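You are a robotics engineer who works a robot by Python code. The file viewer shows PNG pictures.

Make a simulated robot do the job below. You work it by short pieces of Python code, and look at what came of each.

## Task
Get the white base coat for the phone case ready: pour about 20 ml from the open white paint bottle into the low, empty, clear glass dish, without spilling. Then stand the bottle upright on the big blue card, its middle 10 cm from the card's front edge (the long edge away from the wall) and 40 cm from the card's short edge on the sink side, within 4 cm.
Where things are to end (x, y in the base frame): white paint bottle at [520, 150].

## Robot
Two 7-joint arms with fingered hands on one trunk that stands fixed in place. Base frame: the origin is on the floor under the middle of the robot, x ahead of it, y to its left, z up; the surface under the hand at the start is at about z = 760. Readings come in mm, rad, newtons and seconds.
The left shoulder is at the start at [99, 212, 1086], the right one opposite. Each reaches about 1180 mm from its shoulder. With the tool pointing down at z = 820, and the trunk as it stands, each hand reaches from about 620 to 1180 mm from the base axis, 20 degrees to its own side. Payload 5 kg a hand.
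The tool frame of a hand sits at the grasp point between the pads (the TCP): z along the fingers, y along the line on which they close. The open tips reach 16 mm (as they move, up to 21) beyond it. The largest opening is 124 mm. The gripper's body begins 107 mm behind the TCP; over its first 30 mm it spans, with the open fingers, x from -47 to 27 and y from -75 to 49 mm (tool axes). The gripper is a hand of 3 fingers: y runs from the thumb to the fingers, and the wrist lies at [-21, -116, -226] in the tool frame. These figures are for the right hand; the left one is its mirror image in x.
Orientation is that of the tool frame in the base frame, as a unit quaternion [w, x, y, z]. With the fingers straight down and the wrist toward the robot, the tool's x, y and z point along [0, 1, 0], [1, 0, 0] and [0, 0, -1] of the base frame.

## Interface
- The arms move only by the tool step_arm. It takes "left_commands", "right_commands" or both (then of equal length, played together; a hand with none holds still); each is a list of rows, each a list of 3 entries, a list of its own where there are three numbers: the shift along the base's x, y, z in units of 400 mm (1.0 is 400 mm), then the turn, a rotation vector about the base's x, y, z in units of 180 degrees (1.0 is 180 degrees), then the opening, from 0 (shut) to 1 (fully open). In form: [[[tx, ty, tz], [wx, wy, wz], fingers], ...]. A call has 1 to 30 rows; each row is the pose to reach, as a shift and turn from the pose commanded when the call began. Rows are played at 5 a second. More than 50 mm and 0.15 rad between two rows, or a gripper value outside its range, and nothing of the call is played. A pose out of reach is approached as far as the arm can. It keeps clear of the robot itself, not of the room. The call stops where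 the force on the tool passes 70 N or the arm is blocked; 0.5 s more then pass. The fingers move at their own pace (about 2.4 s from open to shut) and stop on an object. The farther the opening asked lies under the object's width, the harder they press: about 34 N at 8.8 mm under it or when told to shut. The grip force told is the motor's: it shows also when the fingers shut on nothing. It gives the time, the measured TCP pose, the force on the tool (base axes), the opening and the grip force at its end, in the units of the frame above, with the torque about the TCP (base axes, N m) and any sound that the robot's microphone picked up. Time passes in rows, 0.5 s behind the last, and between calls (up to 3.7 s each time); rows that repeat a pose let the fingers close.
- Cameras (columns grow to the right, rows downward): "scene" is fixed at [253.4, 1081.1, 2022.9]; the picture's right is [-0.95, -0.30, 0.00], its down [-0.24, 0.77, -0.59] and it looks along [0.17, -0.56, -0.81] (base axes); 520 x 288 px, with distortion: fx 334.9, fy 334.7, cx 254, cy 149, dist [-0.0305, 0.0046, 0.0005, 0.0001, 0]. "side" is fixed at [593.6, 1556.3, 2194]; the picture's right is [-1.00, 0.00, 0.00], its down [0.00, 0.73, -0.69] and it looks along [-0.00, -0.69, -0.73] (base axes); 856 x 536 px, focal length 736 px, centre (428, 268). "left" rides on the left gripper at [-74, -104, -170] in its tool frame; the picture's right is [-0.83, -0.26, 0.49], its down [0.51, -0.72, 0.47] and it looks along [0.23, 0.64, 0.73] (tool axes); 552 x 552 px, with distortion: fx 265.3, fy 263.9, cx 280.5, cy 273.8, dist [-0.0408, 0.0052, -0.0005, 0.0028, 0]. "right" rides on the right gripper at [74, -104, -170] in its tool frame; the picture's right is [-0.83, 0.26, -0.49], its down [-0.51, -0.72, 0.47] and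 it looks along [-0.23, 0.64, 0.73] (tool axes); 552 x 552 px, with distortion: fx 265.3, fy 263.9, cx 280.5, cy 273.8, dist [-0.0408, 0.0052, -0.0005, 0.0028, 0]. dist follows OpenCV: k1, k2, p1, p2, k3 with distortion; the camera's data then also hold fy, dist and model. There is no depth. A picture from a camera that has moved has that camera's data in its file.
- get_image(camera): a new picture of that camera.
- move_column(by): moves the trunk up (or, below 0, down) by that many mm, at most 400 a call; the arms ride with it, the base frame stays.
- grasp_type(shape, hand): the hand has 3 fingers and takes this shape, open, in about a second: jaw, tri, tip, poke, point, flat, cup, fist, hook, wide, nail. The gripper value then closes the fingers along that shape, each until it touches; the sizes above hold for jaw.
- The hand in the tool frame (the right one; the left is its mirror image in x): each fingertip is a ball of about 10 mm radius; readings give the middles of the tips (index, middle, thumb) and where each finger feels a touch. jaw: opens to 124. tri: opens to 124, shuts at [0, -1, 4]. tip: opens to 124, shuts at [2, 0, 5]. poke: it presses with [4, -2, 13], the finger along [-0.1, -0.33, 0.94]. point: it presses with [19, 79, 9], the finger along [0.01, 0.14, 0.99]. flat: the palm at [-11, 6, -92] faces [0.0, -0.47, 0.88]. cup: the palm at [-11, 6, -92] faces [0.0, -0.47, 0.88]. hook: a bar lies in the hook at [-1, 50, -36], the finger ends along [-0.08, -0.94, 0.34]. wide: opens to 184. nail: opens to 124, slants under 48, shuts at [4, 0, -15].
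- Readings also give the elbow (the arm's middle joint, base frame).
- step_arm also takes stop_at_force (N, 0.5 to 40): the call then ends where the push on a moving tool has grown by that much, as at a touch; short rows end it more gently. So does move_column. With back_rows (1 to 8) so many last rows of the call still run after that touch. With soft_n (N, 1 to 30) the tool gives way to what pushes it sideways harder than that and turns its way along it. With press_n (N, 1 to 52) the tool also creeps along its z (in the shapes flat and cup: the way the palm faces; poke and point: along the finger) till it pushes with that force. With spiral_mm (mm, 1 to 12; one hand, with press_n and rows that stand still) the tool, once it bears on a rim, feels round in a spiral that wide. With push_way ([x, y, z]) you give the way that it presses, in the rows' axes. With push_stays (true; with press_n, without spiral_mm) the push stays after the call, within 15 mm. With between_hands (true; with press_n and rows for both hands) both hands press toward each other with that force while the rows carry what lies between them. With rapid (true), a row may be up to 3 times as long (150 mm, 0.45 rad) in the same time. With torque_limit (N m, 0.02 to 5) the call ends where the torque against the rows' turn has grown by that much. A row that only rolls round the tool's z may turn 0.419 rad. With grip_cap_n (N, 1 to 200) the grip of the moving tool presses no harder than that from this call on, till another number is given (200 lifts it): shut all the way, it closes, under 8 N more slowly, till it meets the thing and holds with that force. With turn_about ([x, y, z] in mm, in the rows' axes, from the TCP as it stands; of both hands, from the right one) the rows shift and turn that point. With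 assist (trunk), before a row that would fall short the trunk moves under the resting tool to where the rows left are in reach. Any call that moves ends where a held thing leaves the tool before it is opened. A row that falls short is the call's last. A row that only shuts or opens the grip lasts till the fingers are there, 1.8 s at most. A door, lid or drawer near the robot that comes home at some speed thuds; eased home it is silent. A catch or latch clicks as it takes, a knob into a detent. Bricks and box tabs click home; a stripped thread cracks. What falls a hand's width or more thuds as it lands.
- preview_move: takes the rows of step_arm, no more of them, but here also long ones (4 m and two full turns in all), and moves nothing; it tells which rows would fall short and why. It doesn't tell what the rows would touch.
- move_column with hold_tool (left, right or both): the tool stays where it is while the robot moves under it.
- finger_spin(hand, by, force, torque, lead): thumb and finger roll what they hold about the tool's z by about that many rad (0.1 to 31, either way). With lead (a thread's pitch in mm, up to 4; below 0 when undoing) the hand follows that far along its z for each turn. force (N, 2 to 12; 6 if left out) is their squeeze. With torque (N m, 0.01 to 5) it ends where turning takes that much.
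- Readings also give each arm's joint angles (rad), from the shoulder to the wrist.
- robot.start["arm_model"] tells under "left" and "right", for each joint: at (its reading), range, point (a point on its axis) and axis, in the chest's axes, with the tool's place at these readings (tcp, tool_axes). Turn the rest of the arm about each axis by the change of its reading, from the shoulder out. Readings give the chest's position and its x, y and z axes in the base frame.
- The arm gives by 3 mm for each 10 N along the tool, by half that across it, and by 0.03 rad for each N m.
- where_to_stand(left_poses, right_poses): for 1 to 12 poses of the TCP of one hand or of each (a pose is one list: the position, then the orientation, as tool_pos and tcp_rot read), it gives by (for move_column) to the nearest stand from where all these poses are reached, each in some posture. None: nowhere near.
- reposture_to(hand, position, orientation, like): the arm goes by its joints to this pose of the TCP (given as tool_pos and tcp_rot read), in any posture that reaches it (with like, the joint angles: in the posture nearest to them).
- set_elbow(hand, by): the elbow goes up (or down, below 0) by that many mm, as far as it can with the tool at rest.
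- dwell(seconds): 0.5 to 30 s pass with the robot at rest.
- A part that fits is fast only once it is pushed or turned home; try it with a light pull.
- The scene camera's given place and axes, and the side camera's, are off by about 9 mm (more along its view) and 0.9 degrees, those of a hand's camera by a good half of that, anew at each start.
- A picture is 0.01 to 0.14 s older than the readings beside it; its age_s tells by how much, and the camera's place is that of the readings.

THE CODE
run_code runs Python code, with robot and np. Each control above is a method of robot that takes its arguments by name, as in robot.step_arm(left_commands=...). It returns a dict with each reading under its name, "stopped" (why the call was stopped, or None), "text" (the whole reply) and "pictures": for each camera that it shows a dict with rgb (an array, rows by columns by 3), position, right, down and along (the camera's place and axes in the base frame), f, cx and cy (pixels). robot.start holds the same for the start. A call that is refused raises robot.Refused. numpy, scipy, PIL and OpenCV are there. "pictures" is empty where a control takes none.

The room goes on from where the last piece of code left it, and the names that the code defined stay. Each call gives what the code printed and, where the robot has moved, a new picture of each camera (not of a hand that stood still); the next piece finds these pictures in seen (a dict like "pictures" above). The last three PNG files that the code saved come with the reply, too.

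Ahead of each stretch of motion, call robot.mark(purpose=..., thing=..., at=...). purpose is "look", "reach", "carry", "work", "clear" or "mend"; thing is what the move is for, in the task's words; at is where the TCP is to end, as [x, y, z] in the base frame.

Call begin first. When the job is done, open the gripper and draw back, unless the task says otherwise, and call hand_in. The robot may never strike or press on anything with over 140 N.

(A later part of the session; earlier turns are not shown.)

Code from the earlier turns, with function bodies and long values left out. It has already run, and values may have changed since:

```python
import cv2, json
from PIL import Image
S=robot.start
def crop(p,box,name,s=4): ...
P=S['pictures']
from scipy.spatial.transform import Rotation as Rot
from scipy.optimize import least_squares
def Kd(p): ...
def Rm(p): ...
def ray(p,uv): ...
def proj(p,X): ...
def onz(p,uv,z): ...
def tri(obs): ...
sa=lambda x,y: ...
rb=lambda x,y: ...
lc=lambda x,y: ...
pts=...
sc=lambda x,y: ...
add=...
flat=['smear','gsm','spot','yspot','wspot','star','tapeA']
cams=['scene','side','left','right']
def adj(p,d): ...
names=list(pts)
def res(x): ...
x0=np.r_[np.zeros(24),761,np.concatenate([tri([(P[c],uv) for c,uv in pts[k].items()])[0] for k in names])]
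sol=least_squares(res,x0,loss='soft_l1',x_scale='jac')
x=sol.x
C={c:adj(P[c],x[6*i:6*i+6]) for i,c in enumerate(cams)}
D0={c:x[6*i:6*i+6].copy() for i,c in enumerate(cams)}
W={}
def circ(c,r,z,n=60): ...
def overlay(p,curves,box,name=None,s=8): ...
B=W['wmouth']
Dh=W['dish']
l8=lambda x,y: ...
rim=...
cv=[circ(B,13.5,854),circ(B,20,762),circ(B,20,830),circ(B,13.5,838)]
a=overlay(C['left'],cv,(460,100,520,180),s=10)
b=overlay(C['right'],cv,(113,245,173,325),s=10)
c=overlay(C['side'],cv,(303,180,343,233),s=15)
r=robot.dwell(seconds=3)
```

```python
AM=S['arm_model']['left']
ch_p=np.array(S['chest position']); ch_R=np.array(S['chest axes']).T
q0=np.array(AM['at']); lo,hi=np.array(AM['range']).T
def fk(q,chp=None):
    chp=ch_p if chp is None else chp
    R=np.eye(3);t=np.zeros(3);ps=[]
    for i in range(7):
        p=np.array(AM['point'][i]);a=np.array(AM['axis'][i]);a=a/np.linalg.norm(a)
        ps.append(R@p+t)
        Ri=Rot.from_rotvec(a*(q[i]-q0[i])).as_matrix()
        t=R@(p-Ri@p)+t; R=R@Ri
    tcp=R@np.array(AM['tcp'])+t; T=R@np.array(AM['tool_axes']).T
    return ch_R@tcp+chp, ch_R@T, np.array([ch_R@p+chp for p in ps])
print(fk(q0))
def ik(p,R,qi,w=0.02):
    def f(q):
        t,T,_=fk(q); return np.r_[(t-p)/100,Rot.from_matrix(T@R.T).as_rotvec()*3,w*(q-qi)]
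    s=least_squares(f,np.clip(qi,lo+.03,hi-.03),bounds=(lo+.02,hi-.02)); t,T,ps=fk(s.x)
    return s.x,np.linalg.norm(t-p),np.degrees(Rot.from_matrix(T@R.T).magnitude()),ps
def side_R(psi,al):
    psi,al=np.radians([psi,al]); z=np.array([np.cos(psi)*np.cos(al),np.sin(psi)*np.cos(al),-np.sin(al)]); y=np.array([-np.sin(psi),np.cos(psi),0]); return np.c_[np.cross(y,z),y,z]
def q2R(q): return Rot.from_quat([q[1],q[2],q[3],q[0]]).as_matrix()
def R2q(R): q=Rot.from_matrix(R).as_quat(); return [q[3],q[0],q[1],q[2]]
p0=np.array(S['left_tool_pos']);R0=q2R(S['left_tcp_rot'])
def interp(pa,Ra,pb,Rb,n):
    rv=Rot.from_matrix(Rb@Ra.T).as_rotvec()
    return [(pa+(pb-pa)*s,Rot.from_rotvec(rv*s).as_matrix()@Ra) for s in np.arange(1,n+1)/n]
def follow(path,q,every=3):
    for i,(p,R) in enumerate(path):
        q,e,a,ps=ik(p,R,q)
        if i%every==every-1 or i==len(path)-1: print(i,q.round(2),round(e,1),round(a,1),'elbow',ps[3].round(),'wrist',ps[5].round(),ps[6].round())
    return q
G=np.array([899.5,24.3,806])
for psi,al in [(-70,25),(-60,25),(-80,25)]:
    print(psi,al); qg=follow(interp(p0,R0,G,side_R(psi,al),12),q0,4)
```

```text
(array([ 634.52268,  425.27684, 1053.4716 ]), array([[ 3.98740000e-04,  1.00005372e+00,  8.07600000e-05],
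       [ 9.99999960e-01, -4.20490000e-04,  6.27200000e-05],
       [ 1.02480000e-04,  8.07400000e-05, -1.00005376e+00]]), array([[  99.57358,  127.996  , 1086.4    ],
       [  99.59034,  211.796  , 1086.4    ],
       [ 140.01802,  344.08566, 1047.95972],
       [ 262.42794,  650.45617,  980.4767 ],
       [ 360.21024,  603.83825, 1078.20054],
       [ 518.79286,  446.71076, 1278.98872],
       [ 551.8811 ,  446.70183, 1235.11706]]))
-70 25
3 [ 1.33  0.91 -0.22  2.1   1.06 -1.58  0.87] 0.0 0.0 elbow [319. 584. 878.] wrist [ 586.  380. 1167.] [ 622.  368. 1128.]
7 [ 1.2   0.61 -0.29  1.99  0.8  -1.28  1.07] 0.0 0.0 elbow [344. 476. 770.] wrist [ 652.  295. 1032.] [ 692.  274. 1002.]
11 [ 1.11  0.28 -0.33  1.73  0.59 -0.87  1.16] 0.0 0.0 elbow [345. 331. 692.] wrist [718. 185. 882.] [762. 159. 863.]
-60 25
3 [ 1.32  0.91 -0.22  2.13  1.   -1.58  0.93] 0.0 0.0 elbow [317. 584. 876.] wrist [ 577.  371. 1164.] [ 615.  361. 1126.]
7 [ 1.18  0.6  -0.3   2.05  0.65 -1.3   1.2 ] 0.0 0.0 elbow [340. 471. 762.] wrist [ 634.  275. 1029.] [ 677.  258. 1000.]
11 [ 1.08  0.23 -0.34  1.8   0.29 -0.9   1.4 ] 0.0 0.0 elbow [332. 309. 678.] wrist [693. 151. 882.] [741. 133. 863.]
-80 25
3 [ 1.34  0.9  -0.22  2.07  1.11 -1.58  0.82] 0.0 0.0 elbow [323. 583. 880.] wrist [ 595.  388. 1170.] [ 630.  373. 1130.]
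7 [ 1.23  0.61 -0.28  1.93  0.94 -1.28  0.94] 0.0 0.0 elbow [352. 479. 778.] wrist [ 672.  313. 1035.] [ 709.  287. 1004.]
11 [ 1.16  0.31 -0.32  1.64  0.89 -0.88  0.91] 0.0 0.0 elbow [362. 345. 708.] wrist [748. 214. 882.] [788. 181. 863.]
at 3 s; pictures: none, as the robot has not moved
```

```python
def ik(p,R,qi,w=0.02,ez=None):
    def f(q):
        t,T,ps=fk(q); return np.r_[(t-p)/100,Rot.from_matrix(T@R.T).as_rotvec()*3,w*(q-qi),0 if ez is None else (ps[3][2]-ez)/1000]
    s=least_squares(f,np.clip(qi,lo+.03,hi-.03),bounds=(lo+.02,hi-.02)); t,T,ps=fk(s.x)
    return s.x,np.linalg.norm(t-p),np.degrees(Rot.from_matrix(T@R.T).magnitude()),ps
def follow(path,q,every=3,ez=None):
    for i,(p,R) in enumerate(path):
        q,e,a,ps=ik(p,R,q,ez=ez)
        if i%every==every-1 or i==len(path)-1: print(i,q.round(2),round(e,1),round(a,1),'elbow',ps[3].round(),'wrist',ps[5].round(),ps[6].round())
    return q
def rows(path,pc,Rc,g):
    g=np.broadcast_to(g,len(path))
    return [[list(map(float,(p-pc)/400)),list(map(float,Rot.from_matrix(R@Rc.T).as_rotvec()/np.pi)),float(gi)] for (p,R),gi in zip(path,g)]
Rg=side_R(-70,25)
qg=follow(interp(p0,R0,G,Rg,12),q0,4,ez=980)
r=robot.preview_move(left_commands=rows(interp(p0,R0,G,Rg,14),p0,R0,.6)); print(r)
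def tiltR(Rup,head,th):
    h=np.radians(head); ax=np.array([-np.sin(h),np.cos(h),0]); return Rot.from_rotvec(ax*np.radians(th)).as_matrix()@Rup
a_t=Rg.T@np.array([0,0,1.])
for psi,head in [(-70,-70),(-45,-90),(-30,-90),(-60,-105),(-20,-65),(0,0),(-30,-30),(-30,15),(0,45),(0,90),(-30,60)]:
    print('psi',psi,'head',head)
    Ru=side_R(psi,25); path=interp(G,Rg,np.array([738,313,880.]),Ru,6); q=qg
    for p,R in path: q=ik(p,R,q,ez=980)[0]
    path=[]
    for th in range(10,101,10):
        R=tiltR(Ru,head,th); path.append((np.array([738,313,835.])-R@a_t*48,R))
    follow(path,q,5,ez=980)
```

```text
3 [ 1.53  1.16 -0.57  2.1   1.18 -1.31  1.  ] 0.0 0.0 elbow [282. 642. 980.] wrist [ 586.  380. 1167.] [ 622.  368. 1128.]
7 [ 1.73  1.05 -1.11  1.99  0.92 -0.81  1.52] 0.0 0.0 elbow [345. 610. 979.] wrist [ 652.  295. 1032.] [ 692.  274. 1002.]
11 [ 1.9   0.78 -1.6   1.73  0.13 -0.46  2.61] 0.0 0.0 elbow [448. 523. 979.] wrist [718. 185. 882.] [762. 159. 863.]
{'stopped': None, 'text': 'every row is in reach\nleft fingertips at the last pose, as now bent (base frame): [[970.0, 41.0, 813.0], [967.0, 51.0, 790.0], [834.0, -2.0, 805.0]]', 'every row is in reach': '', 'left fingertips at the last pose, as now bent (base frame)': [[970.0, 41.0, 813.0], [967.0, 51.0, 790.0], [834.0, -2.0, 805.0]], 'pictures': {}}
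psi -70 head -70
4 [ 1.43  1.25 -0.84  2.09  0.87 -1.18  1.26] 0.0 0.0 elbow [244. 657. 980.] wrist [ 590.  382. 1016.] [625. 383. 974.]
9 [ 1.9   0.94 -1.31  2.01  0.6  -1.99  0.96] 0.4 0.1 elbow [ 400.  577. 1004.] wrist [ 651.  213. 1040.] [ 674.  248. 1004.]
psi -45 head -90
4 [ 1.36  1.3  -1.1   2.25 -0.13 -1.12  1.97] 0.0 0.0 elbow [217. 665. 980.] wrist [505. 336. 906.] [557. 347. 890.]
9 [ 1.63  1.2  -1.42  2.28 -0.4  -1.45  1.25] 0.0 0.0 elbow [277. 645. 980.] wrist [505. 274. 898.] [557. 293. 897.]
psi -30 head -90
4 [ 1.6   1.23 -1.48  2.25 -0.4  -1.41  2.24] 0.0 0.0 elbow [260. 651. 980.] wrist [495. 296. 858.] [546. 316. 853.]
9 [ 1.67  1.2  -1.61  2.22 -0.74 -1.49  1.51] 0.0 0.0 elbow [279. 644. 980.] wrist [495. 284. 837.] [546. 301. 848.]
psi -60 head -105
4 [ 1.1   1.35 -0.79  2.17 -0.07 -0.71  1.83] 0.0 0.0 elbow [181. 672. 980.] wrist [519. 396. 906.] [572. 393. 890.]
9 [ 1.37  1.3  -1.13  2.25 -0.45 -1.03  1.27] 0.0 0.0 elbow [218. 664. 980.] wrist [503. 335. 898.] [558. 340. 897.]
psi -20 head -65
4 [ 1.74  1.11 -1.51  2.27 -0.06 -1.77  2.16] 0.0 0.0 elbow [319. 625. 980.] wrist [517. 236. 906.] [559. 267. 890.]
9 [ 1.59  0.95 -1.33  2.2  -0.4  -1.99  1.13] 1.6 0.4 elbow [355. 582. 919.] wrist [543. 182. 898.] [582. 220. 897.]
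psi 0 head 0
4 [ 2.08  0.96 -1.58  2.08  0.95 -1.99  2.7 ] 0.8 0.2 elbow [ 402.  582. 1048.] wrist [ 622.  198. 1016.] [633. 231. 974.]
9 [ 2.57  0.61 -2.24  1.56  1.79 -1.99  2.14] 2.1 0.3 elbow [ 490.  461. 1212.] wrist [ 802.  198. 1039.] [ 777.  231. 1003.]
psi -30 head -30
4 [ 1.68  1.11 -1.13  2.18  0.68 -1.75  2.05] 0.0 0.0 elbow [317. 626. 980.] wrist [ 580.  271. 1016.] [606. 294. 974.]
9 [ 2.5   0.72 -2.09  1.77  1.35 -1.99  1.78] 1.9 0.3 elbow [ 468.  504. 1183.] wrist [ 736.  182. 1040.] [ 731.  223. 1003.]
psi -30 head 15
4 [ 1.55  1.19 -0.93  2.11  1.12 -1.46  2.34] 0.0 0.0 elbow [274. 646. 980.] wrist [ 596.  347. 1031.] [616. 347. 980.]
9 [ 1.88  0.96 -1.16  1.54  1.85 -1.99  2.21] 0.2 0.1 elbow [ 388.  586. 1005.] wrist [ 785.  397. 1059.] [ 760.  386. 1012.]
psi 0 head 45
4 [ 1.7   1.08 -1.1   2.14  1.02 -1.68  2.98] 0.0 0.0 elbow [329. 619. 978.] wrist [ 598.  271. 1031.] [615. 281. 980.]
9 [ 1.72  1.03 -0.97  1.68  1.89 -1.77  2.74] 0.0 0.0 elbow [349. 608. 980.] wrist [ 737.  410. 1059.] [ 721.  387. 1012.]
psi 0 head 90
4 [ 0.88  0.7  -0.31  2.28  0.27 -1.55  2.98] 1.6 0.6 elbow [225. 512. 734.] wrist [525. 263. 943.] [565. 269. 906.]
9 [ 0.78  0.3   0.21  2.22  0.82 -1.47  2.98] 1.3 0.4 elbow [202. 360. 642.] wrist [526. 363. 944.] [565. 339. 915.]
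psi -30 head 60
4 [ 1.22  1.32 -0.84  2.21  0.79 -0.8   2.9 ] 0.0 0.0 elbow [199. 669. 980.] wrist [527. 374. 942.] [565. 360. 904.]
9 [ 1.12  1.33 -0.67  2.    1.99 -0.68  2.48] 0.0 0.0 elbow [188. 671. 980.] wrist [577. 461. 944.] [599. 420. 915.]
at 3 s; pictures: scene, side
```

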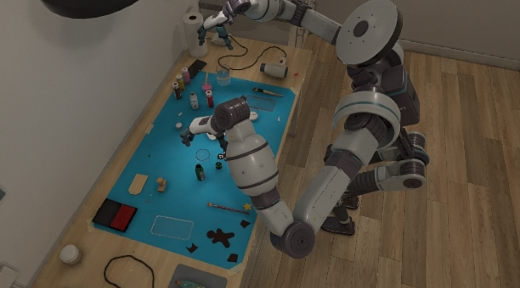

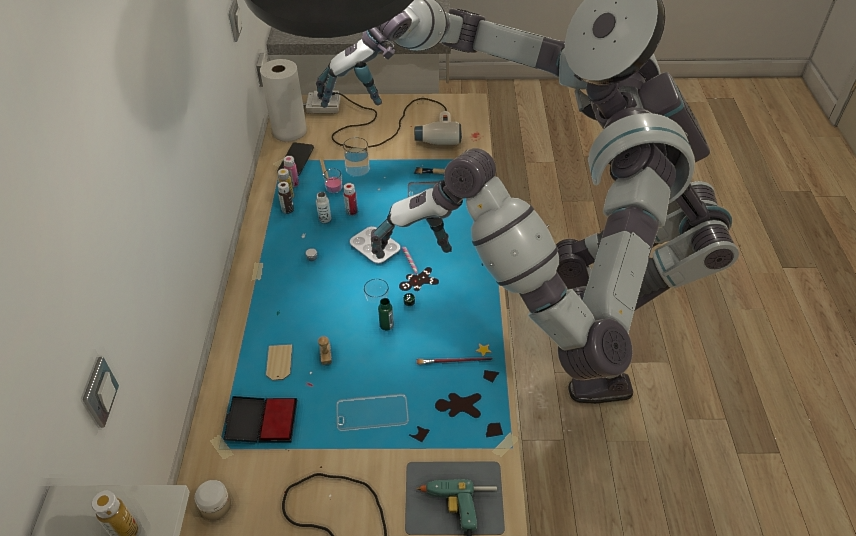

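```python
def seg(a,b,r,n=6): return [np.r_[np.array(a)+(np.array(b)-np.array(a))*s,r] for s in np.linspace(0,1,n)]
def handsph(gap=36):
    h=gap/2+10; s=[]
    for xx in (-9,16): s+=seg((xx,h,5),(xx,h/2+36,-45),12,5)+seg((xx,h/2+36,-45),(xx,35,-105),14,5)
    s+=seg((0,-h,3),(0,-h/2-36,-50),13,5)+seg((0,-h/2-36,-50),(0,-55,-125),17,5)
    s+=seg((10,15,-125),(18,-80,-190),38)+[np.array([21,-116,-226,55]),np.array([-74,-104,-170,25])]
    return np.array(s)
obst={'green':(708.8,413,18,856),'red':(826.6,-6,19,857),'brown':(1009,-14,17,859),'cap':(920,175,15,782),'gcap':(654,336,15,780),'dish':(737.8,313.3,32.5,791),'pal':(745,150,75,776),'stamp':(862,535,35,825),'wglass':(592,15,40,810),'pinkcup':(885,-110,28,820),'table':(800,250,400,762)}
def clear(sph):
    out={}
    for k,(x,y,r,zt) in obst.items():
        dh=np.maximum(np.hypot(sph[:,0]-x,sph[:,1]-y)-r,0); dv=np.maximum(sph[:,2]-zt,0)
        if k=='table': dh=np.maximum(400-sph[:,0],0)
        out[k]=float((np.hypot(dh,dv)-sph[:,3]).min())
    return out
def allsph(p,R,ps=None,gap=36,bottle=True,gh=44):
    s=handsph(gap); s[:,:3]=s[:,:3]@R.T+p
    if ps is not None: s=np.vstack([s,seg(ps[5],ps[3],62,8)])
    if bottle: a=R@a_t; s=np.vstack([s,seg(p-a*(gh-10),p+a*(70-gh),19),seg(p+a*(70-gh),p+a*(86-gh),12,3)])
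    return s
DC=np.array([737.8,313.3])
def pourpose(Ru,head,th,lipz,back=5,mouth=48):
    R=tiltR(Ru,head,th); a=R@a_t; hv=np.array([np.cos(np.radians(head)),np.sin(np.radians(head)),0])
    dn=hv*np.cos(np.radians(th))-np.array([0,0,1.])*np.sin(np.radians(th))
    lip=np.r_[DC,lipz]-hv*back
    return lip-dn*11.5-a*mouth,R
for psi,head in [(-110,-130),(-120,-140),(-130,-150),(-140,-150),(-130,-130),(-90,-120),(-100,-150),(-15,30),(-20,40),(-30,30),(0,30),(-10,50)]:
    Ru=side_R(psi,25); q=qg
    for p,R in interp(G,Rg,np.array([738,313,880.]),Ru,6): q=ik(p,R,q,ez=980)[0]
    print('psi',psi,'head',head)
    for th in (20,40,60,75,90):
        p,R=pourpose(Ru,head,th,np.interp(th,[0,40,60,75,90],[900,855,830,818,815])); q,e,a,ps=ik(p,R,q,ez=980)
        c=clear(allsph(p,R,ps)); k=sorted(c,key=c.get)[:3]
        cam=p+R@np.array([-74,-104,-170.]); d=cam-np.r_[DC,768]
        if th>=60: print('  ',th,q.round(2),round(e),ps[3].round(),{i:round(c[i]) for i in k},'green',round(c['green']),'elev',round(np.degrees(np.arcsin(d[2]/np.linalg.norm(d)))),round(np.linalg.norm(d)))
print('final')
for psi in (-70,-90,-100,-110,-130):
    follow(interp(G,Rg,np.array([520,150,806.]),side_R(psi,25),6),qg,6,ez=980)
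```

```text
psi -110 head -130
   60 [ 1.4   1.26 -0.8   1.85  1.53 -0.68 -0.09] 0 [236. 659. 980.] {'green': -9, 'dish': 12, 'table': 18} green -9 elev 53 235
   75 [ 1.35  1.28 -0.78  1.96  1.16 -0.63  0.05] 0 [226. 662. 980.] {'green': -6, 'dish': 11, 'table': 27} green -6 elev 47 222
   90 [ 1.31  1.29 -0.78  2.07  0.77 -0.64  0.19] 0 [219. 664. 980.] {'green': 0, 'dish': 16, 'table': 39} green 0 elev 40 215
psi -120 head -140
   60 [ 1.49  1.22 -0.88  1.75 -1.35  0.75  2.72] 0 [258. 652. 980.] {'green': -4, 'dish': 12, 'table': 18} green -4 elev 53 235
   75 [ 1.41  1.26 -0.83  1.87 -1.64  0.63  2.79] 0 [239. 658. 980.] {'green': -6, 'dish': 11, 'table': 27} green -6 elev 47 222
   90 [ 1.33  1.28 -0.78  1.99 -2.03  0.54  2.93] 0 [222. 663. 980.] {'green': -1, 'dish': 16, 'table': 39} green -1 elev 40 215
psi -130 head -150
   60 [ 1.58  1.17 -0.96  1.65 -1.16  0.86  2.46] 0 [284. 642. 980.] {'green': 6, 'dish': 12, 'table': 18} green 6 elev 53 235
   75 [ 1.49  1.22 -0.89  1.78 -1.35  0.69  2.43] 0 [258. 652. 980.] {'green': 0, 'dish': 11, 'table': 27} green 0 elev 47 222
   90 [ 1.38  1.27 -0.82  1.91 -1.61  0.54  2.47] 0 [232. 660. 980.] {'green': 1, 'dish': 16, 'table': 39} green 1 elev 40 215
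psi -140 head -150
   60 [ 1.66  1.11 -0.98  1.6  -1.27  1.06  2.5 ] 0 [315. 627. 980.] {'dish': 13, 'green': 17, 'table': 18} green 17 elev 59 241
   75 [ 1.58  1.17 -0.92  1.76 -1.49  0.89  2.51] 0 [286. 641. 980.] {'dish': 11, 'green': 12, 'table': 27} green 12 elev 54 228
   90 [ 1.49  1.22 -0.87  1.91 -1.77  0.75  2.58] 0 [259. 652. 980.] {'green': 10, 'dish': 16, 'table': 44} green 10 elev 47 221
psi -130 head -130
   60 [ 1.63  1.13 -0.92  1.71 -1.57  1.11  2.92] 0 [305. 632. 980.] {'green': 4, 'dish': 13, 'table': 18} green 4 elev 65 247
   75 [ 1.49  1.11 -0.76  1.85 -1.89  1.13  2.98] 1 [295. 629. 954.] {'green': 6, 'dish': 11, 'table': 27} green 6 elev 61 233
   90 [ 1.33  1.04 -0.57  1.99 -2.23  1.23  2.98] 1 [289. 614. 906.] {'green': 14, 'dish': 16, 'table': 44} green 14 elev 53 226
psi -90 head -120
   60 [ 1.15  1.32 -0.65  2.    0.95 -0.49  0.58] 0 [194. 670. 980.] {'green': -4, 'dish': 8, 'table': 18} green -4 elev 46 227
   75 [ 1.16  1.32 -0.69  2.08  0.56 -0.55  0.71] 0 [194. 670. 979.] {'green': 0, 'dish': 11, 'table': 26} green 0 elev 40 215
   90 [ 1.2   1.32 -0.77  2.15  0.24 -0.64  0.76] 0 [198. 669. 979.] {'green': 6, 'dish': 16, 'table': 35} green 6 elev 33 208
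psi -100 head -150
   60 [ 1.31  1.29 -0.91  1.76  2.83 -0.34 -1.35] 0 [216. 664. 977.] {'green': -17, 'dish': 0, 'table': 18} green -17 elev 34 210
   75 [ 1.07  1.25 -0.64  1.79  2.84 -0.3  -1.66] 0 [198. 659. 943.] {'green': -17, 'dish': 7, 'table': 19} green -17 elev 25 198
   90 [ 0.89  1.19 -0.43  1.83  2.84 -0.3  -1.95] 1 [181. 650. 908.] {'green': -17, 'dish': 14, 'table': 28} green -17 elev 18 191
psi -15 head 30
   60 [ 1.64  1.13 -0.97  2.08  1.25 -1.64  2.63] 0 [306. 631. 980.] {'dish': -5, 'gcap': 11, 'table': 18} green 23 elev 86 257
   75 [ 1.68  1.09 -0.97  1.92  1.5  -1.71  2.56] 0 [325. 622. 980.] {'dish': 0, 'green': 12, 'gcap': 12} green 12 elev 80 243
   90 [ 1.72  1.03 -0.99  1.74  1.72 -1.82  2.5 ] 0 [349. 608. 980.] {'green': 0, 'dish': 7, 'gcap': 23} green 0 elev 68 236
psi -20 head 40
   60 [ 1.51  1.21 -0.89  2.13  1.25 -1.37  2.67] 0 [263. 650. 980.] {'dish': -8, 'gcap': 6, 'table': 14} green 24 elev 78 255
   75 [ 1.54  1.19 -0.89  1.99  1.54 -1.4   2.59] 0 [274. 646. 980.] {'dish': -3, 'gcap': 5, 'green': 14} green 14 elev 74 241
   90 [ 1.59  1.16 -0.92  1.84  1.8  -1.48  2.53] 0 [289. 639. 980.] {'green': 1, 'dish': 4, 'gcap': 11} green 1 elev 64 233
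psi -30 head 30
   60 [ 1.47  1.23 -0.83  2.09  1.34 -1.34  2.43] 0 [253. 654. 980.] {'dish': -8, 'gcap': 6, 'green': 7} green 7 elev 78 255
   75 [ 1.55  1.19 -0.88  1.94  1.6  -1.44  2.37] 0 [276. 645. 980.] {'dish': -3, 'green': -3, 'gcap': 4} green -3 elev 74 241
   90 [ 1.62  1.14 -0.94  1.78  1.83 -1.57  2.34] 0 [302. 634. 980.] {'green': -14, 'dish': 4, 'gcap': 13} green -14 elev 64 233
psi 0 head 30
   60 [ 1.76  1.01 -1.07  2.04  1.21 -1.92  2.8 ] 0 [362. 599. 980.] {'dish': 1, 'gcap': 15, 'table': 18} green 36 elev 83 256
   75 [ 1.77  0.97 -1.05  1.87  1.44 -1.97  2.71] 0 [376. 589. 980.] {'dish': 4, 'gcap': 18, 'table': 24} green 27 elev 79 242
   90 [ 1.9   0.95 -1.18  1.69  1.7  -1.99  2.62] 0 [ 394.  582. 1007.] {'dish': 11, 'green': 17, 'gcap': 26} green 17 elev 67 235
psi -10 head 50
   60 [ 1.57  1.18 -0.96  2.16  1.18 -1.41  2.91] 0 [279. 644. 980.] {'dish': -8, 'gcap': 7, 'table': 14} green 41 elev 78 255
   75 [ 1.55  1.19 -0.91  2.04  1.47 -1.38  2.82] 0 [277. 645. 980.] {'dish': -3, 'gcap': 5, 'table': 16} green 31 elev 74 241
   90 [ 1.56  1.18 -0.9   1.9   1.75 -1.39  2.73] 0 [281. 643. 980.] {'dish': 4, 'gcap': 10, 'green': 17} green 17 elev 64 233
final
5 [ 0.56  1.4  -0.59  2.49 -0.41 -0.46  2.78] 21.3 3.1 elbow [122. 680. 986.] wrist [359. 327. 861.] [403. 299. 844.]
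5 [ 0.43  1.4  -0.32  2.41  0.87 -0.14  1.49] 0.2 0.0 elbow [115. 681. 989.] wrist [404. 363. 882.] [437. 323. 863.]
5 [ 0.62  1.38 -0.45  2.32  2.02 -0.26  0.34] 0.1 0.0 elbow [131. 679. 981.] wrist [443. 380. 882.] [469. 335. 863.]
5 [ 0.94  1.37 -0.72  2.23  2.33 -0.44  0.01] 0.0 0.0 elbow [161. 676. 982.] wrist [484. 390. 882.] [502. 341. 863.]
5 [ 1.45  1.28 -1.18  2.05  2.52 -0.8  -0.22] 0.0 0.0 elbow [233. 660. 981.] wrist [569. 388. 882.] [568. 336. 863.]
at 3 s; pictures: none, as the robot has not moved
```

```python
for psi,head in [(-150,-160),(-150,-170),(-160,-170),(-160,-180),(-170,-180),(-170,-190),(-180,-200),(-160,-190)]:
    Ru=side_R(psi,25); q=qg
    pp,Rp=pourpose(Ru,head,45,865)
    for p,R in interp(G+[0,0,100],Rg,pp,Rp,12): q=ik(p,R,q,ez=980)[0]
    print('psi',psi,'head',head)
    for th in (60,75,90):
        p,R=pourpose(Ru,head,th,np.interp(th,[0,40,60,75,90],[900,855,830,818,815])); q,e,a,ps=ik(p,R,q,ez=980)
        c=clear(allsph(p,R,ps)); k=sorted(c,key=c.get)[:3]
        cam=p+R@np.array([-74,-104,-170.]); d=cam-np.r_[DC,768]
        if th>=60: print('  ',th,q.round(2),round(e),ps[3].round(),ps[5].round(),{i:round(c[i]) for i in k},'green',round(c['green']),'elev',round(np.degrees(np.arcsin(d[2]/np.linalg.norm(d)))),round(np.linalg.norm(d)))
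Rg=side_R(-75,25); G=np.array([899.5,24.3,808])
pre=G-Rg[:,2]*110+[0,0,15]
for ez in (None,980):
    q=q0
    for i,(p,R) in enumerate(interp(p0,R0,pre,Rg,10)+interp(pre,Rg,G,Rg,4)):
        q,e,a,ps=ik(p,R,q,ez=ez); c=clear(allsph(p,R,ps,56,False)); k=sorted(c,key=c.get)[:3]
        print(i,p.round(),ps[3].round(),{i:round(c[i]) for i in k})
```

```text
psi -150 head -160
   60 [ 1.71  1.05 -1.01  1.51  1.96 -1.17 -0.83] 0 [341. 613. 980.] [ 763.  483. 1019.] {'dish': 13, 'table': 18, 'green': 30} green 30 elev 59 241
   75 [ 1.64  1.13 -0.96  1.68  1.81 -0.97 -0.88] 0 [306. 632. 980.] [ 715.  466. 1020.] {'dish': 11, 'green': 23, 'table': 27} green 23 elev 54 228
   90 [ 1.54  1.2  -0.9   1.84  1.62 -0.78 -0.88] 0 [271. 647. 980.] [ 665.  447. 1017.] {'dish': 16, 'green': 18, 'table': 44} green 18 elev 47 221
psi -150 head -170
   60 [ 1.72  1.05 -1.06  1.44  2.18 -1.15 -1.04] 0 [343. 611. 980.] [772. 504. 993.] {'dish': 12, 'table': 18, 'green': 34} green 34 elev 53 235
   75 [ 1.65  1.13 -1.02  1.59  2.13 -0.95 -1.19] 0 [307. 631. 980.] [729. 496. 992.] {'dish': 11, 'green': 25, 'table': 27} green 25 elev 47 222
   90 [ 1.54  1.2  -0.94  1.72  2.1  -0.75 -1.35] 0 [270. 647. 980.] [684. 488. 988.] {'green': 16, 'dish': 16, 'table': 39} green 16 elev 40 215
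psi -160 head -170
   60 [ 1.76  0.99 -1.04  1.42  2.02 -1.29 -0.99] 0 [367. 596. 980.] [ 792.  476. 1019.] {'dish': 13, 'table': 18, 'green': 43} green 43 elev 59 241
   75 [ 1.69  1.08 -1.    1.6   1.93 -1.08 -1.08] 0 [327. 620. 980.] [ 741.  467. 1020.] {'dish': 11, 'table': 27, 'green': 35} green 35 elev 54 228
   90 [ 1.59  1.17 -0.93  1.76  1.83 -0.86 -1.16] 0 [287. 641. 980.] [ 689.  458. 1017.] {'dish': 16, 'green': 26, 'table': 44} green 26 elev 47 221
psi -160 head -180
   60 [ 1.77  0.98 -1.1   1.34  2.23 -1.31 -1.18] 0 [373. 592. 980.] [805. 495. 993.] {'dish': 12, 'table': 18, 'green': 48} green 48 elev 53 235
   75 [ 1.71  1.07 -1.06  1.49  2.22 -1.11 -1.35] 0 [334. 616. 980.] [760. 495. 992.] {'dish': 11, 'table': 27, 'green': 37} green 37 elev 47 222
   90 [ 1.62  1.15 -1.    1.63  2.24 -0.91 -1.55] 0 [295. 637. 980.] [715. 495. 988.] {'dish': 16, 'green': 25, 'table': 39} green 25 elev 40 215
psi -170 head -180
   60 [ 1.8   0.93 -1.07  1.34  2.06 -1.42 -1.14] 0 [392. 576. 980.] [ 819.  464. 1019.] {'dish': 13, 'table': 18, 'green': 57} green 57 elev 59 241
   75 [ 1.73  1.03 -1.03  1.52  2.02 -1.2  -1.26] 0 [350. 607. 980.] [ 768.  464. 1020.] {'dish': 11, 'table': 27, 'green': 47} green 47 elev 54 228
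   90 [ 1.64  1.13 -0.97  1.68  1.98 -0.98 -1.39] 0 [306. 632. 980.] [ 715.  464. 1017.] {'dish': 16, 'green': 36, 'table': 44} green 36 elev 47 221
psi -170 head -190
   60 [ 1.81  0.91 -1.12  1.25  2.24 -1.46 -1.29] 0 [401. 569. 980.] [835. 481. 993.] {'dish': 12, 'table': 18, 'pal': 60} green 62 elev 53 235
   75 [ 1.76  1.01 -1.1   1.4   2.27 -1.27 -1.48] 0 [363. 599. 980.] [792. 488. 992.] {'dish': 11, 'table': 27, 'green': 51} green 51 elev 47 222
   90 [ 1.68  1.1  -1.05  1.53  2.32 -1.08 -1.7 ] 0 [322. 623. 980.] [747. 496. 988.] {'dish': 16, 'green': 36, 'table': 39} green 36 elev 40 215
psi -180 head -200
   60 [ 1.84  0.84 -1.13  1.16  2.24 -1.61 -1.4 ] 0 [428. 545. 979.] [863. 461. 993.] {'dish': 12, 'table': 18, 'pal': 53} green 75 elev 53 235
   75 [ 1.8   0.94 -1.12  1.31  2.29 -1.42 -1.6 ] 0 [390. 578. 980.] [821. 476. 992.] {'dish': 11, 'table': 27, 'pal': 53} green 58 elev 47 222
   90 [ 1.74  1.03 -1.1   1.43  2.37 -1.25 -1.82] 0 [350. 607. 980.] [778. 492. 988.] {'dish': 16, 'table': 39, 'green': 41} green 41 elev 40 215
psi -160 head -190
   60 [ 1.8   0.95 -1.17  1.24  2.43 -1.37 -1.33] 0 [386. 581. 980.] [823. 508. 964.] {'dish': 8, 'table': 18, 'green': 54} green 54 elev 46 227
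   75 [ 1.75  1.03 -1.16  1.35  2.48 -1.22 -1.57] 0 [354. 604. 980.] [787. 515. 959.] {'dish': 11, 'table': 26, 'green': 41} green 41 elev 40 215
   90 [ 1.69  1.1  -1.12  1.46  2.57 -1.08 -1.83] 0 [321. 624. 980.] [751. 521. 954.] {'dish': 16, 'green': 28, 'table': 35} green 28 elev 33 208
0 [ 657.  395. 1035.] [277. 638. 956.] {'green': 161, 'table': 168, 'dish': 234}
1 [ 681.  364. 1016.] [292. 623. 930.] {'table': 138, 'green': 142, 'dish': 209}
2 [705. 334. 998.] [304. 605. 902.] {'table': 108, 'green': 131, 'dish': 186}
3 [729. 303. 980.] [314. 585. 874.] {'table': 79, 'green': 134, 'dish': 167}
4 [753. 273. 961.] [323. 561. 845.] {'table': 52, 'green': 149, 'dish': 149}
5 [777. 243. 943.] [329. 535. 817.] {'table': 27, 'dish': 140, 'pal': 151}
6 [801. 212. 925.] [334. 506. 789.] {'table': 7, 'green': 122, 'pal': 130}
7 [825. 182. 906.] [337. 474. 762.] {'table': -21, 'green': 91, 'cap': 107}
8 [850. 151. 888.] [340. 438. 738.] {'table': -46, 'green': 65, 'cap': 81}
9 [874. 121. 869.] [341. 401. 718.] {'table': -55, 'gcap': 45, 'green': 50}
10 [880.  97. 854.] [344. 384. 711.] {'table': -59, 'gcap': 35, 'dish': 56}
11 [887.  72. 839.] [347. 367. 706.] {'table': -62, 'gcap': 29, 'red': 38}
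12 [893.  48. 823.] [350. 349. 701.] {'table': -62, 'red': 20, 'gcap': 31}
13 [900.  24. 808.] [353. 331. 697.] {'table': -62, 'red': 9, 'pal': 22}
0 [ 657.  395. 1035.] [261. 651. 980.] {'green': 161, 'table': 196, 'dish': 234}
1 [ 681.  364. 1016.] [263. 650. 980.] {'green': 142, 'table': 195, 'dish': 209}
2 [705. 334. 998.] [267. 649. 980.] {'green': 131, 'dish': 186, 'table': 193}
3 [729. 303. 980.] [272. 646. 980.] {'green': 134, 'dish': 167, 'gcap': 186}
4 [753. 273. 961.] [281. 643. 980.] {'green': 149, 'dish': 149, 'pal': 174}
5 [777. 243. 943.] [293. 638. 979.] {'dish': 140, 'pal': 151, 'table': 156}
6 [801. 212. 925.] [308. 631. 979.] {'pal': 130, 'table': 137, 'dish': 140}
7 [825. 182. 906.] [327. 621. 979.] {'cap': 107, 'pal': 114, 'green': 117}
8 [850. 151. 888.] [349. 607. 979.] {'cap': 81, 'green': 84, 'pal': 97}
9 [874. 121. 869.] [375. 589. 979.] {'green': 56, 'cap': 64, 'table': 79}
10 [880.  97. 854.] [393. 576. 979.] {'green': 57, 'cap': 60, 'red': 60}
11 [887.  72. 839.] [411. 560. 979.] {'red': 38, 'table': 48, 'cap': 53}
12 [893.  48. 823.] [429. 544. 979.] {'red': 20, 'table': 33, 'cap': 51}
13 [900.  24. 808.] [447. 525. 979.] {'red': 9, 'table': 17, 'cap': 40}
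at 3 s; pictures: none, as the robot has not moved
```

```python
q=q0
for p,R in interp(p0,R0,pre,Rg,10): q,e,a,ps=ik(p,R,q,ez=970)
qpre=q; print(qpre.round(2))
worst=1e9
for s in np.linspace(0,1,11):
    t,T,ps=fk(q0+(qpre-q0)*s); c=clear(allsph(t,T,ps,124,False)); k=min(c,key=c.get); worst=min(worst,c[k]); print(t.round(),k,round(c[k]))
assert worst>35
def show(r):
    for k in ['stopped','time','left_tool_pos','left_tcp_rot','left_wrist_force','left_mean force','left_finger_gap','left_grip_force','left_fingertips','left_joint angles','left_elbow','chest position']:
        if k in r: print(k,r[k])
robot.mark(purpose='reach',thing='white paint bottle',at=G.tolist())
r=robot.reposture_to(hand='left',position=pre.tolist(),orientation=R2q(Rg),like=qpre.tolist()); print(r['text'])
```

```text
[ 1.76  0.97 -1.29  1.8   0.81 -0.36  1.83]
[ 635.  425. 1053.] green 180
[ 680.  395. 1037.] green 168
[ 722.  364. 1020.] green 155
[ 760.  332. 1003.] green 144
[794. 301. 986.] green 150
[822. 269. 968.] dish 156
[844. 237. 950.] pal 150
[861. 206. 931.] pal 133
[872. 176. 912.] green 106
[876. 147. 891.] green 79
[874. 121. 869.] green 55
time: 6.0
left_tool_pos: [873.9, 120.9, 869.6]
left_tcp_rot: [0.427, 0.512, 0.67, -0.327]
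left_wrist_force: [-0.5, -0.6, 0.3]
left_wrist_torque: [0.03, 0.0, 0.0]
left_finger_gap: 123.8
left_grip_force: 0.1
left_shape: jaw
left_fingertips: [[-9.1, 71.0, 2.9], [15.8, 72.3, 5.3], [0.1, -72.5, 1.4]]
left_joint angles: [1.768, 0.974, -1.295, 1.801, 0.812, -0.361, 1.838]
left_elbow: [371.4, 586.3, 970.7]
right_tool_pos: [810.7, -126.0, 1057.6]
right_tcp_rot: [0.0, 0.707, 0.707, 0.0]
right_wrist_force: [0.1, -0.4, -0.1]
right_wrist_torque: [0.03, -0.03, -0.03]
right_finger_gap: 123.7
right_grip_force: 0.1
right_shape: jaw
right_fingertips: [[9.1, 70.8, 4.6], [-16.1, 71.8, 4.9], [0.0, -71.3, 1.5]]
right_joint angles: [2.105, 0.654, -1.002, 1.794, -2.117, 1.738, -2.218]
right_elbow: [494.7, -482.1, 1066.1]
trunk travel left (down, up): [-275.0, 288.0]
chest position: [83.5, 0.0, 1096.7]
chest axes: [[0.8067, -0.0001, -0.591], [0.0, 1.0, 0.0], [0.591, 0.0, 0.8067]]
at 6 s; pictures: scene, left, side
```

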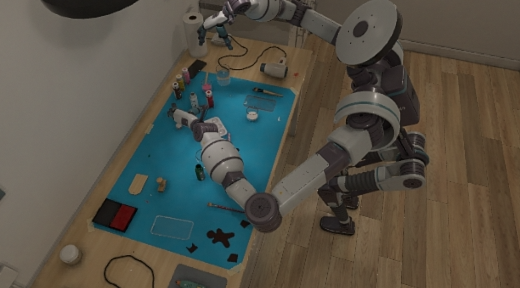

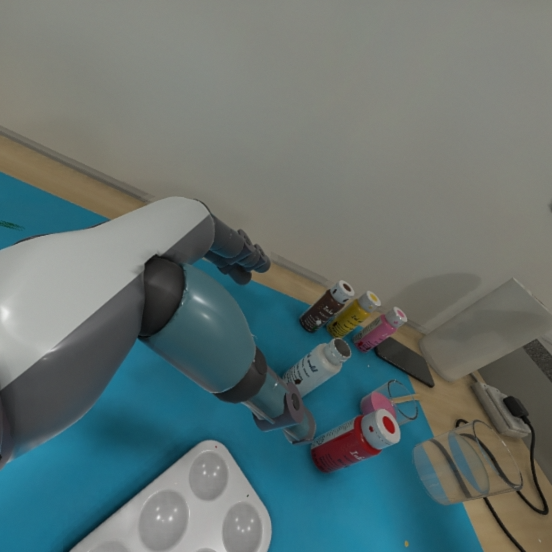

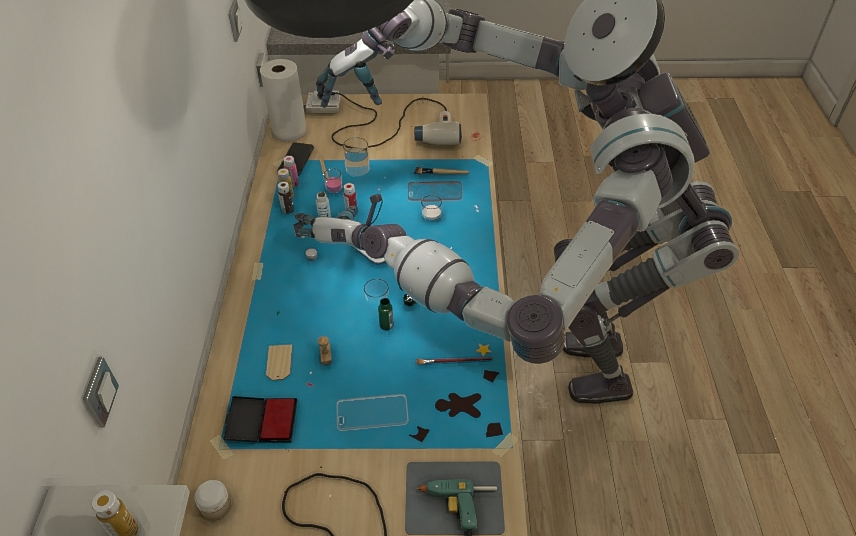

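```python
def mount(c,d):
    M=Rm(P[c]); return M@d[:3], Rm(adj(P[c],d))@M.T
MO={c:mount(c,D0[c]) for c in cams}
def fix(p,c):
    q=dict(p); M=Rm(p); q['position']=np.array(p['position'])+M.T@MO[c][0]; q['right'],q['down'],q['along']=MO[c][1]@M; return q
L1raw=seen['left']; L1=fix(L1raw,'left')
cv=[circ(B,12,854),circ(B,18,762),circ(B,18,830),circ(W['red'],16,855.7),circ(W['red'],18,762)]+[circ(W[k],5,W[k][2],16) for k in ('brown','yellow','pink','red')]
overlay(L1,cv,(260,270,430,490),'a.png',6)
crop(seen['side'],(390,160,510,300),'b.png',7)
```

```text
at 6 s; pictures: a.png, b.png
```

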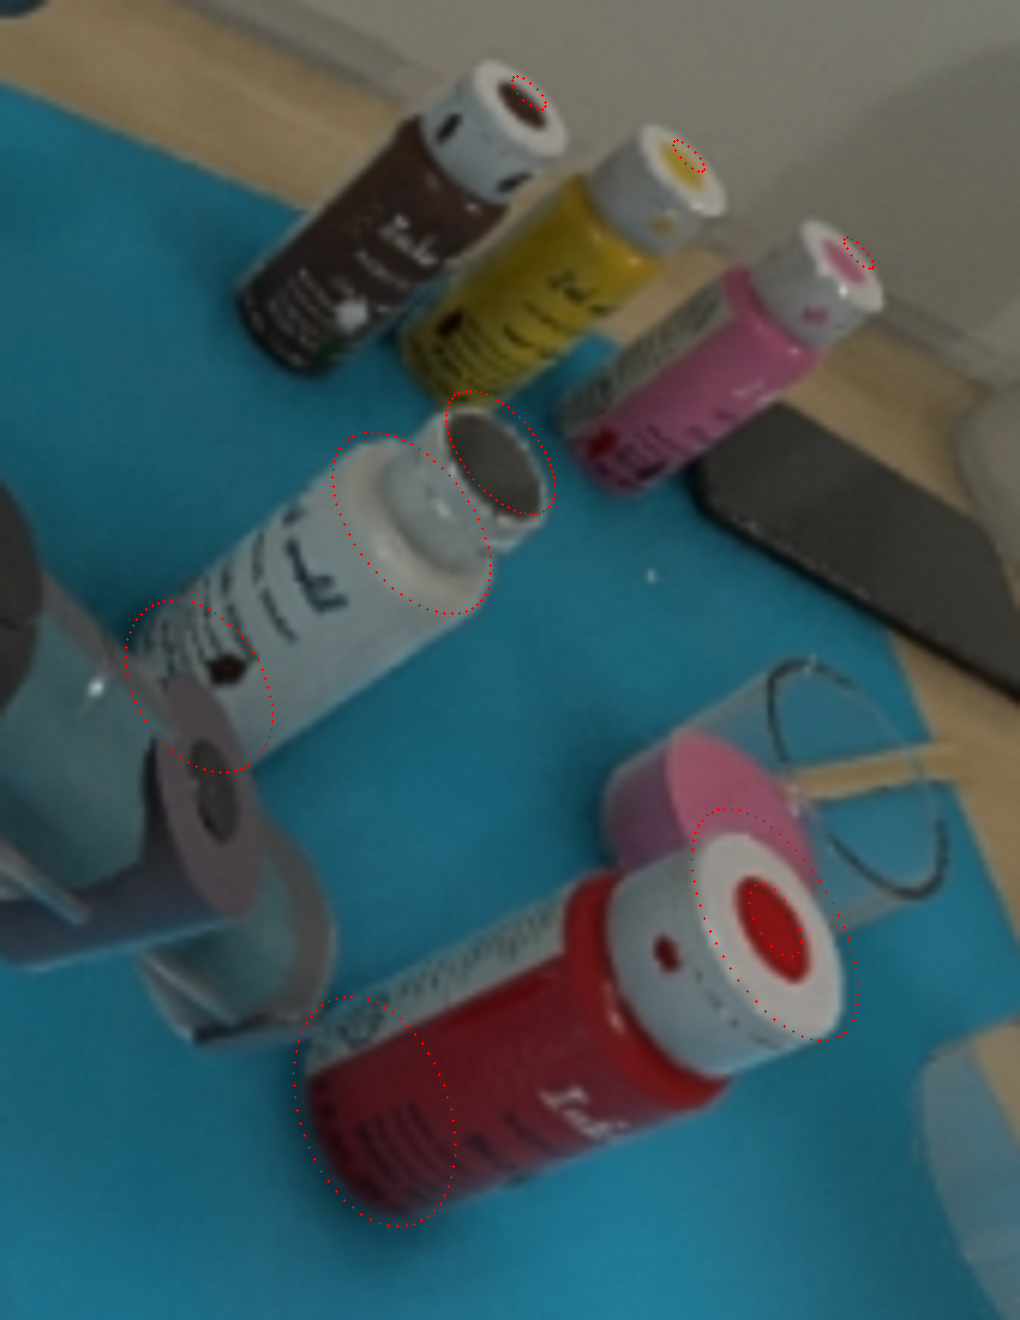

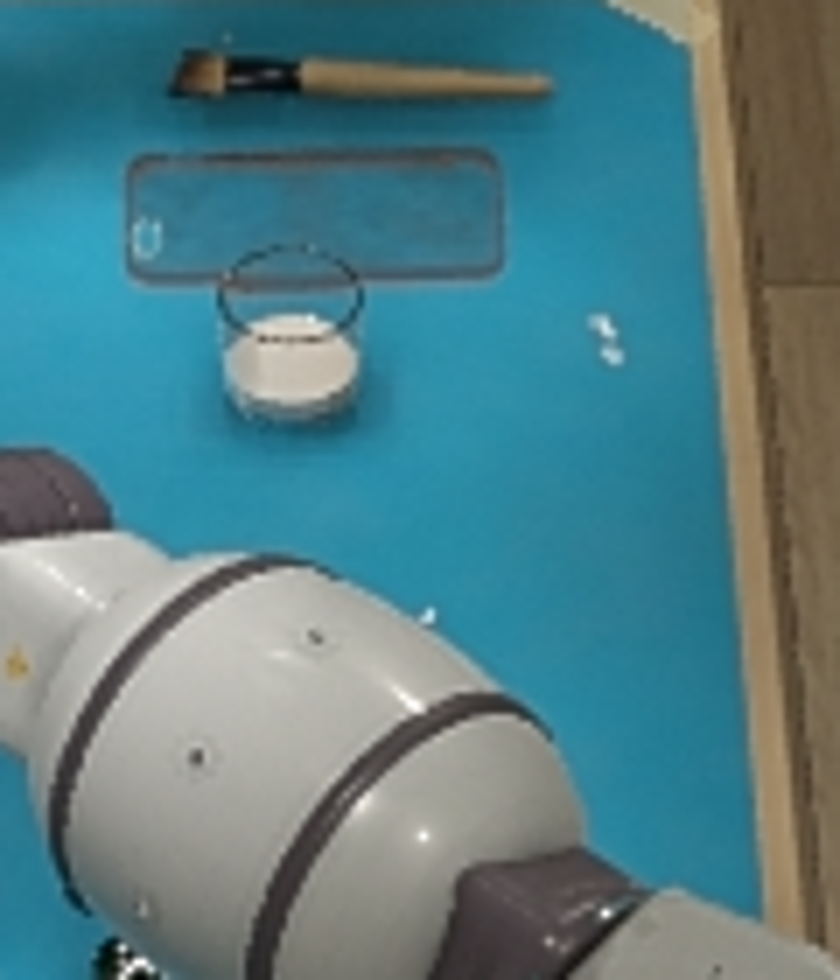

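```python
l6=lambda x,y:(260+x/6-.5,270+y/6-.5)
obs2={'wmouth':l6(494,464),'brown':l6(521,104),'yellow':l6(682,166),'pink':l6(845,263),'red':l6(774,929),'spot':l6(651,575)}
def camd(p,d):
    q=dict(p); M=Rm(p); q['position']=np.array(p['position'])+M.T@d[:3]; q['right'],q['down'],q['along']=Rot.from_rotvec(d[3:]).as_matrix()@M; return q
OBS=[]
for k,o in pts.items():
    for c,uv in o.items():
        if not(k=='tapeA' and c=='right'): OBS.append((k,c,P[c],np.array(uv)))
for k,uv in obs2.items(): OBS.append((k,'left',L1raw,np.array(uv)))
def BA():
    global DD,W,ZT
    def res(x):
        r=[];cache={}
        for i,c in enumerate(cams):
            s=1 if i<2 else .55
            r+=list(x[6*i:6*i+3]/(6*s))+list(x[6*i+3:6*i+6]/(0.01*s))
        for k,c,p,uv in OBS:
            i=cams.index(c); j=names.index(k)
            if id(p) not in cache: cache[id(p)]=camd(p,x[6*i:6*i+6])
            r+=list((proj(cache[id(p)],x[25+3*j:28+3*j])[0]-uv)/.4)
        for k in flat: r.append((x[27+3*names.index(k)]-x[24])/.7)
        r.append((x[24]-761)/3); return np.array(r)
    s=least_squares(res,np.r_[np.zeros(24),761,np.concatenate([W[k] for k in names])],loss='soft_l1',x_scale='jac'); x=s.x
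    DD={c:x[6*i:6*i+6] for i,c in enumerate(cams)}; W={k:x[25+3*j:28+3*j] for j,k in enumerate(names)}; ZT=x[24]; print('cost',s.cost,'table',ZT,DD['left'])
BA(); fix=lambda p,c: camd(p,DD[c])
for k in ('wmouth','dish','red','green'): print(k,W[k].round(1))
B=W['wmouth']
assert np.linalg.norm(B[:2]-[899.5,24.3])<5
ss=lambda s: s*s*(3-2*s)
hv=np.array([np.cos(np.radians(-75)),np.sin(np.radians(-75)),0])
G=np.r_[B[:2],ZT+46]-3*hv
pc,Rc=pre.copy(),Rg.copy()
path=[]
for s in ss(np.arange(1,12)/11):
    p=pre+(G-pre)*s; p[2]=G[2]+(pre[2]-G[2])*(1-s)**1.3; path.append((p,Rg))
path+= [(G,Rg)]*4
g=[.46]*12+[0.2]*3
r=robot.step_arm(left_commands=rows(path,pc,Rc,g),grip_cap_n=12); pc=G.copy(); show(r); print(G)
```

```text
cost 12.09368278454206 table 761.0202894390293 [ 4.26053701e+00 -1.17959941e+00 -1.00044503e+00  6.76878659e-03
 -1.41506062e-03 -5.44864304e-03]
wmouth [900.   21.2 852.6]
dish [737.3 310.4 788.5]
red [826.4  -9.2 855.7]
green [708.3 410.3 854.4]
stopped None
time 10.3
left_tool_pos [899.7, 24.6, 807.7]
left_tcp_rot [0.426, 0.513, 0.67, -0.326]
left_wrist_force [-0.3, -0.4, -0.7]
left_mean force [-0.04, 0.2, 0.02]
left_finger_gap 27.2
left_grip_force 9.0
left_fingertips [[-9.1, 23.1, 4.8], [15.1, 22.7, 4.6], [-0.5, -26.1, 4.4]]
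left_joint angles [1.635, 0.75, -1.211, 1.686, 0.567, -0.422, 1.937]
left_elbow [421.8, 512.5, 900.0]
chest position [82.0, 0.4, 1098.4]
[899.22207664  24.04909739 807.02028944]
at 10 s; pictures: scene, left, side
```

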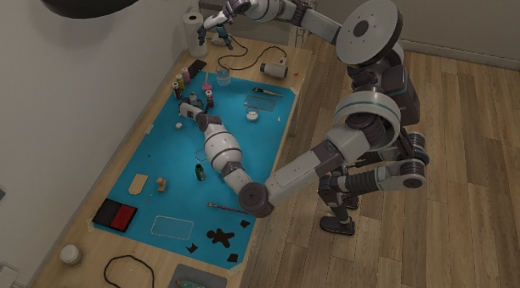

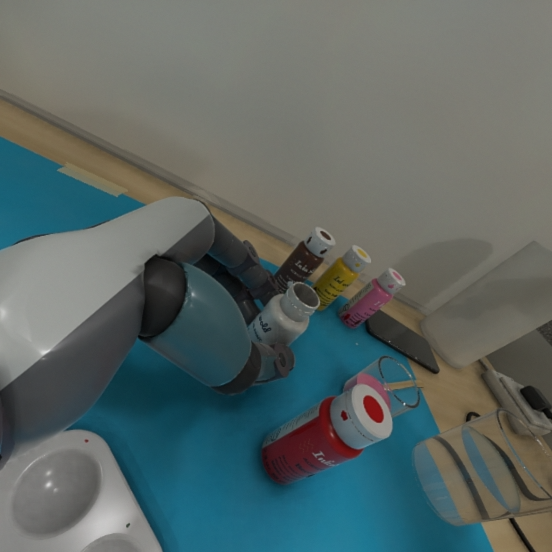

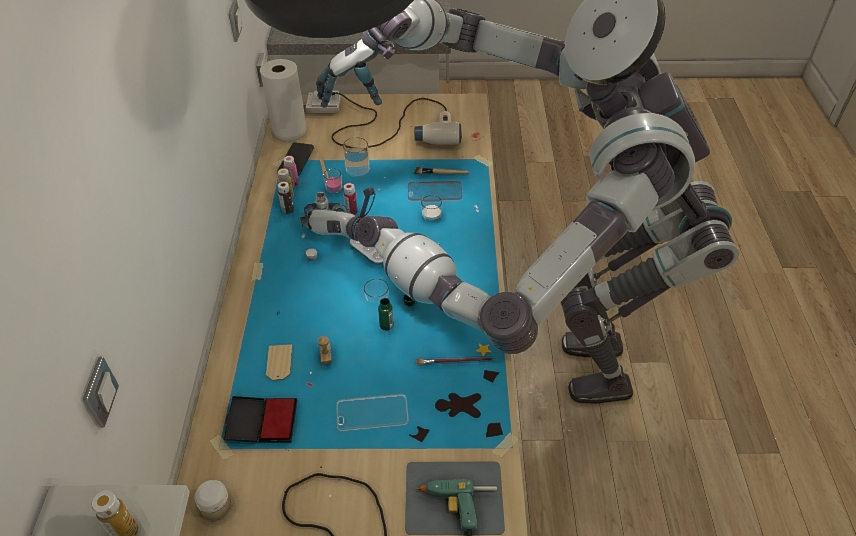

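```python
print(r['text'])
L2raw=robot.get_image(camera='left')['pictures']['left']; L2=fix(L2raw,'left')
pm=np.array(r['left_tool_pos']);Rmeas=q2R(r['left_tcp_rot'])
tips=np.array(r['left_fingertips'])@Rmeas.T+pm
cv=[circ(B,12,B[2]),circ(B,18,ZT),circ(B,18,829),tips]+[circ(W[k],5,W[k][2],16) for k in ('brown','yellow','pink','red')]
overlay(L2,cv,(210,220,410,440),'a.png',6)
crop(L2,(220,250,340,400),'b.png',8)
crop(seen['side'],(285,170,385,250),'c.png',10)
```

```text
time: 10.3
left_tool_pos: [899.7, 24.6, 807.7]
left_tcp_rot: [0.426, 0.513, 0.67, -0.326]
left_wrist_force: [-0.3, -0.4, -0.7]
left_mean force: [-0.04, 0.2, 0.02]
left_wrist_torque: [0.0, -0.02, 0.01]
left_finger_gap: 27.2
left_grip_force: 9.0
left_shape: jaw
left_fingertips: [[-9.1, 23.1, 4.8], [15.1, 22.7, 4.6], [-0.5, -26.1, 4.4]]
left_touch: [[-7.7, 15.4, 4.0], [14.4, 15.7, 8.0], [0.5, -17.2, 3.7]]
left_joint angles: [1.635, 0.75, -1.211, 1.686, 0.567, -0.422, 1.937]
left_elbow: [421.8, 512.5, 900.0]
right_tool_pos: [810.5, -125.9, 1057.5]
right_tcp_rot: [0.0, 0.707, 0.707, 0.0]
right_wrist_force: [0.4, -0.4, 0.6]
right_mean force: [0.04, -0.02, 0.18]
right_wrist_torque: [-0.02, 0.02, -0.03]
right_finger_gap: 123.7
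right_grip_force: 0.0
right_shape: jaw
right_fingertips: [[9.1, 70.8, 4.6], [-16.1, 71.8, 4.9], [0.0, -71.3, 1.5]]
right_joint angles: [2.101, 0.654, -1.002, 1.794, -2.119, 1.737, -2.218]
right_elbow: [494.7, -482.1, 1066.1]
left joints allow a turn about the tool's z of: [6.283, -2.793]
trunk travel left (down, up): [-275.0, 288.0]
chest position: [82.0, 0.4, 1098.4]
chest axes: [[0.8077, 0.0, -0.5896], [0.0, 1.0, 0.0], [0.5896, 0.0, 0.8077]]
at 10 s; pictures: a.png, b.png, c.png
```

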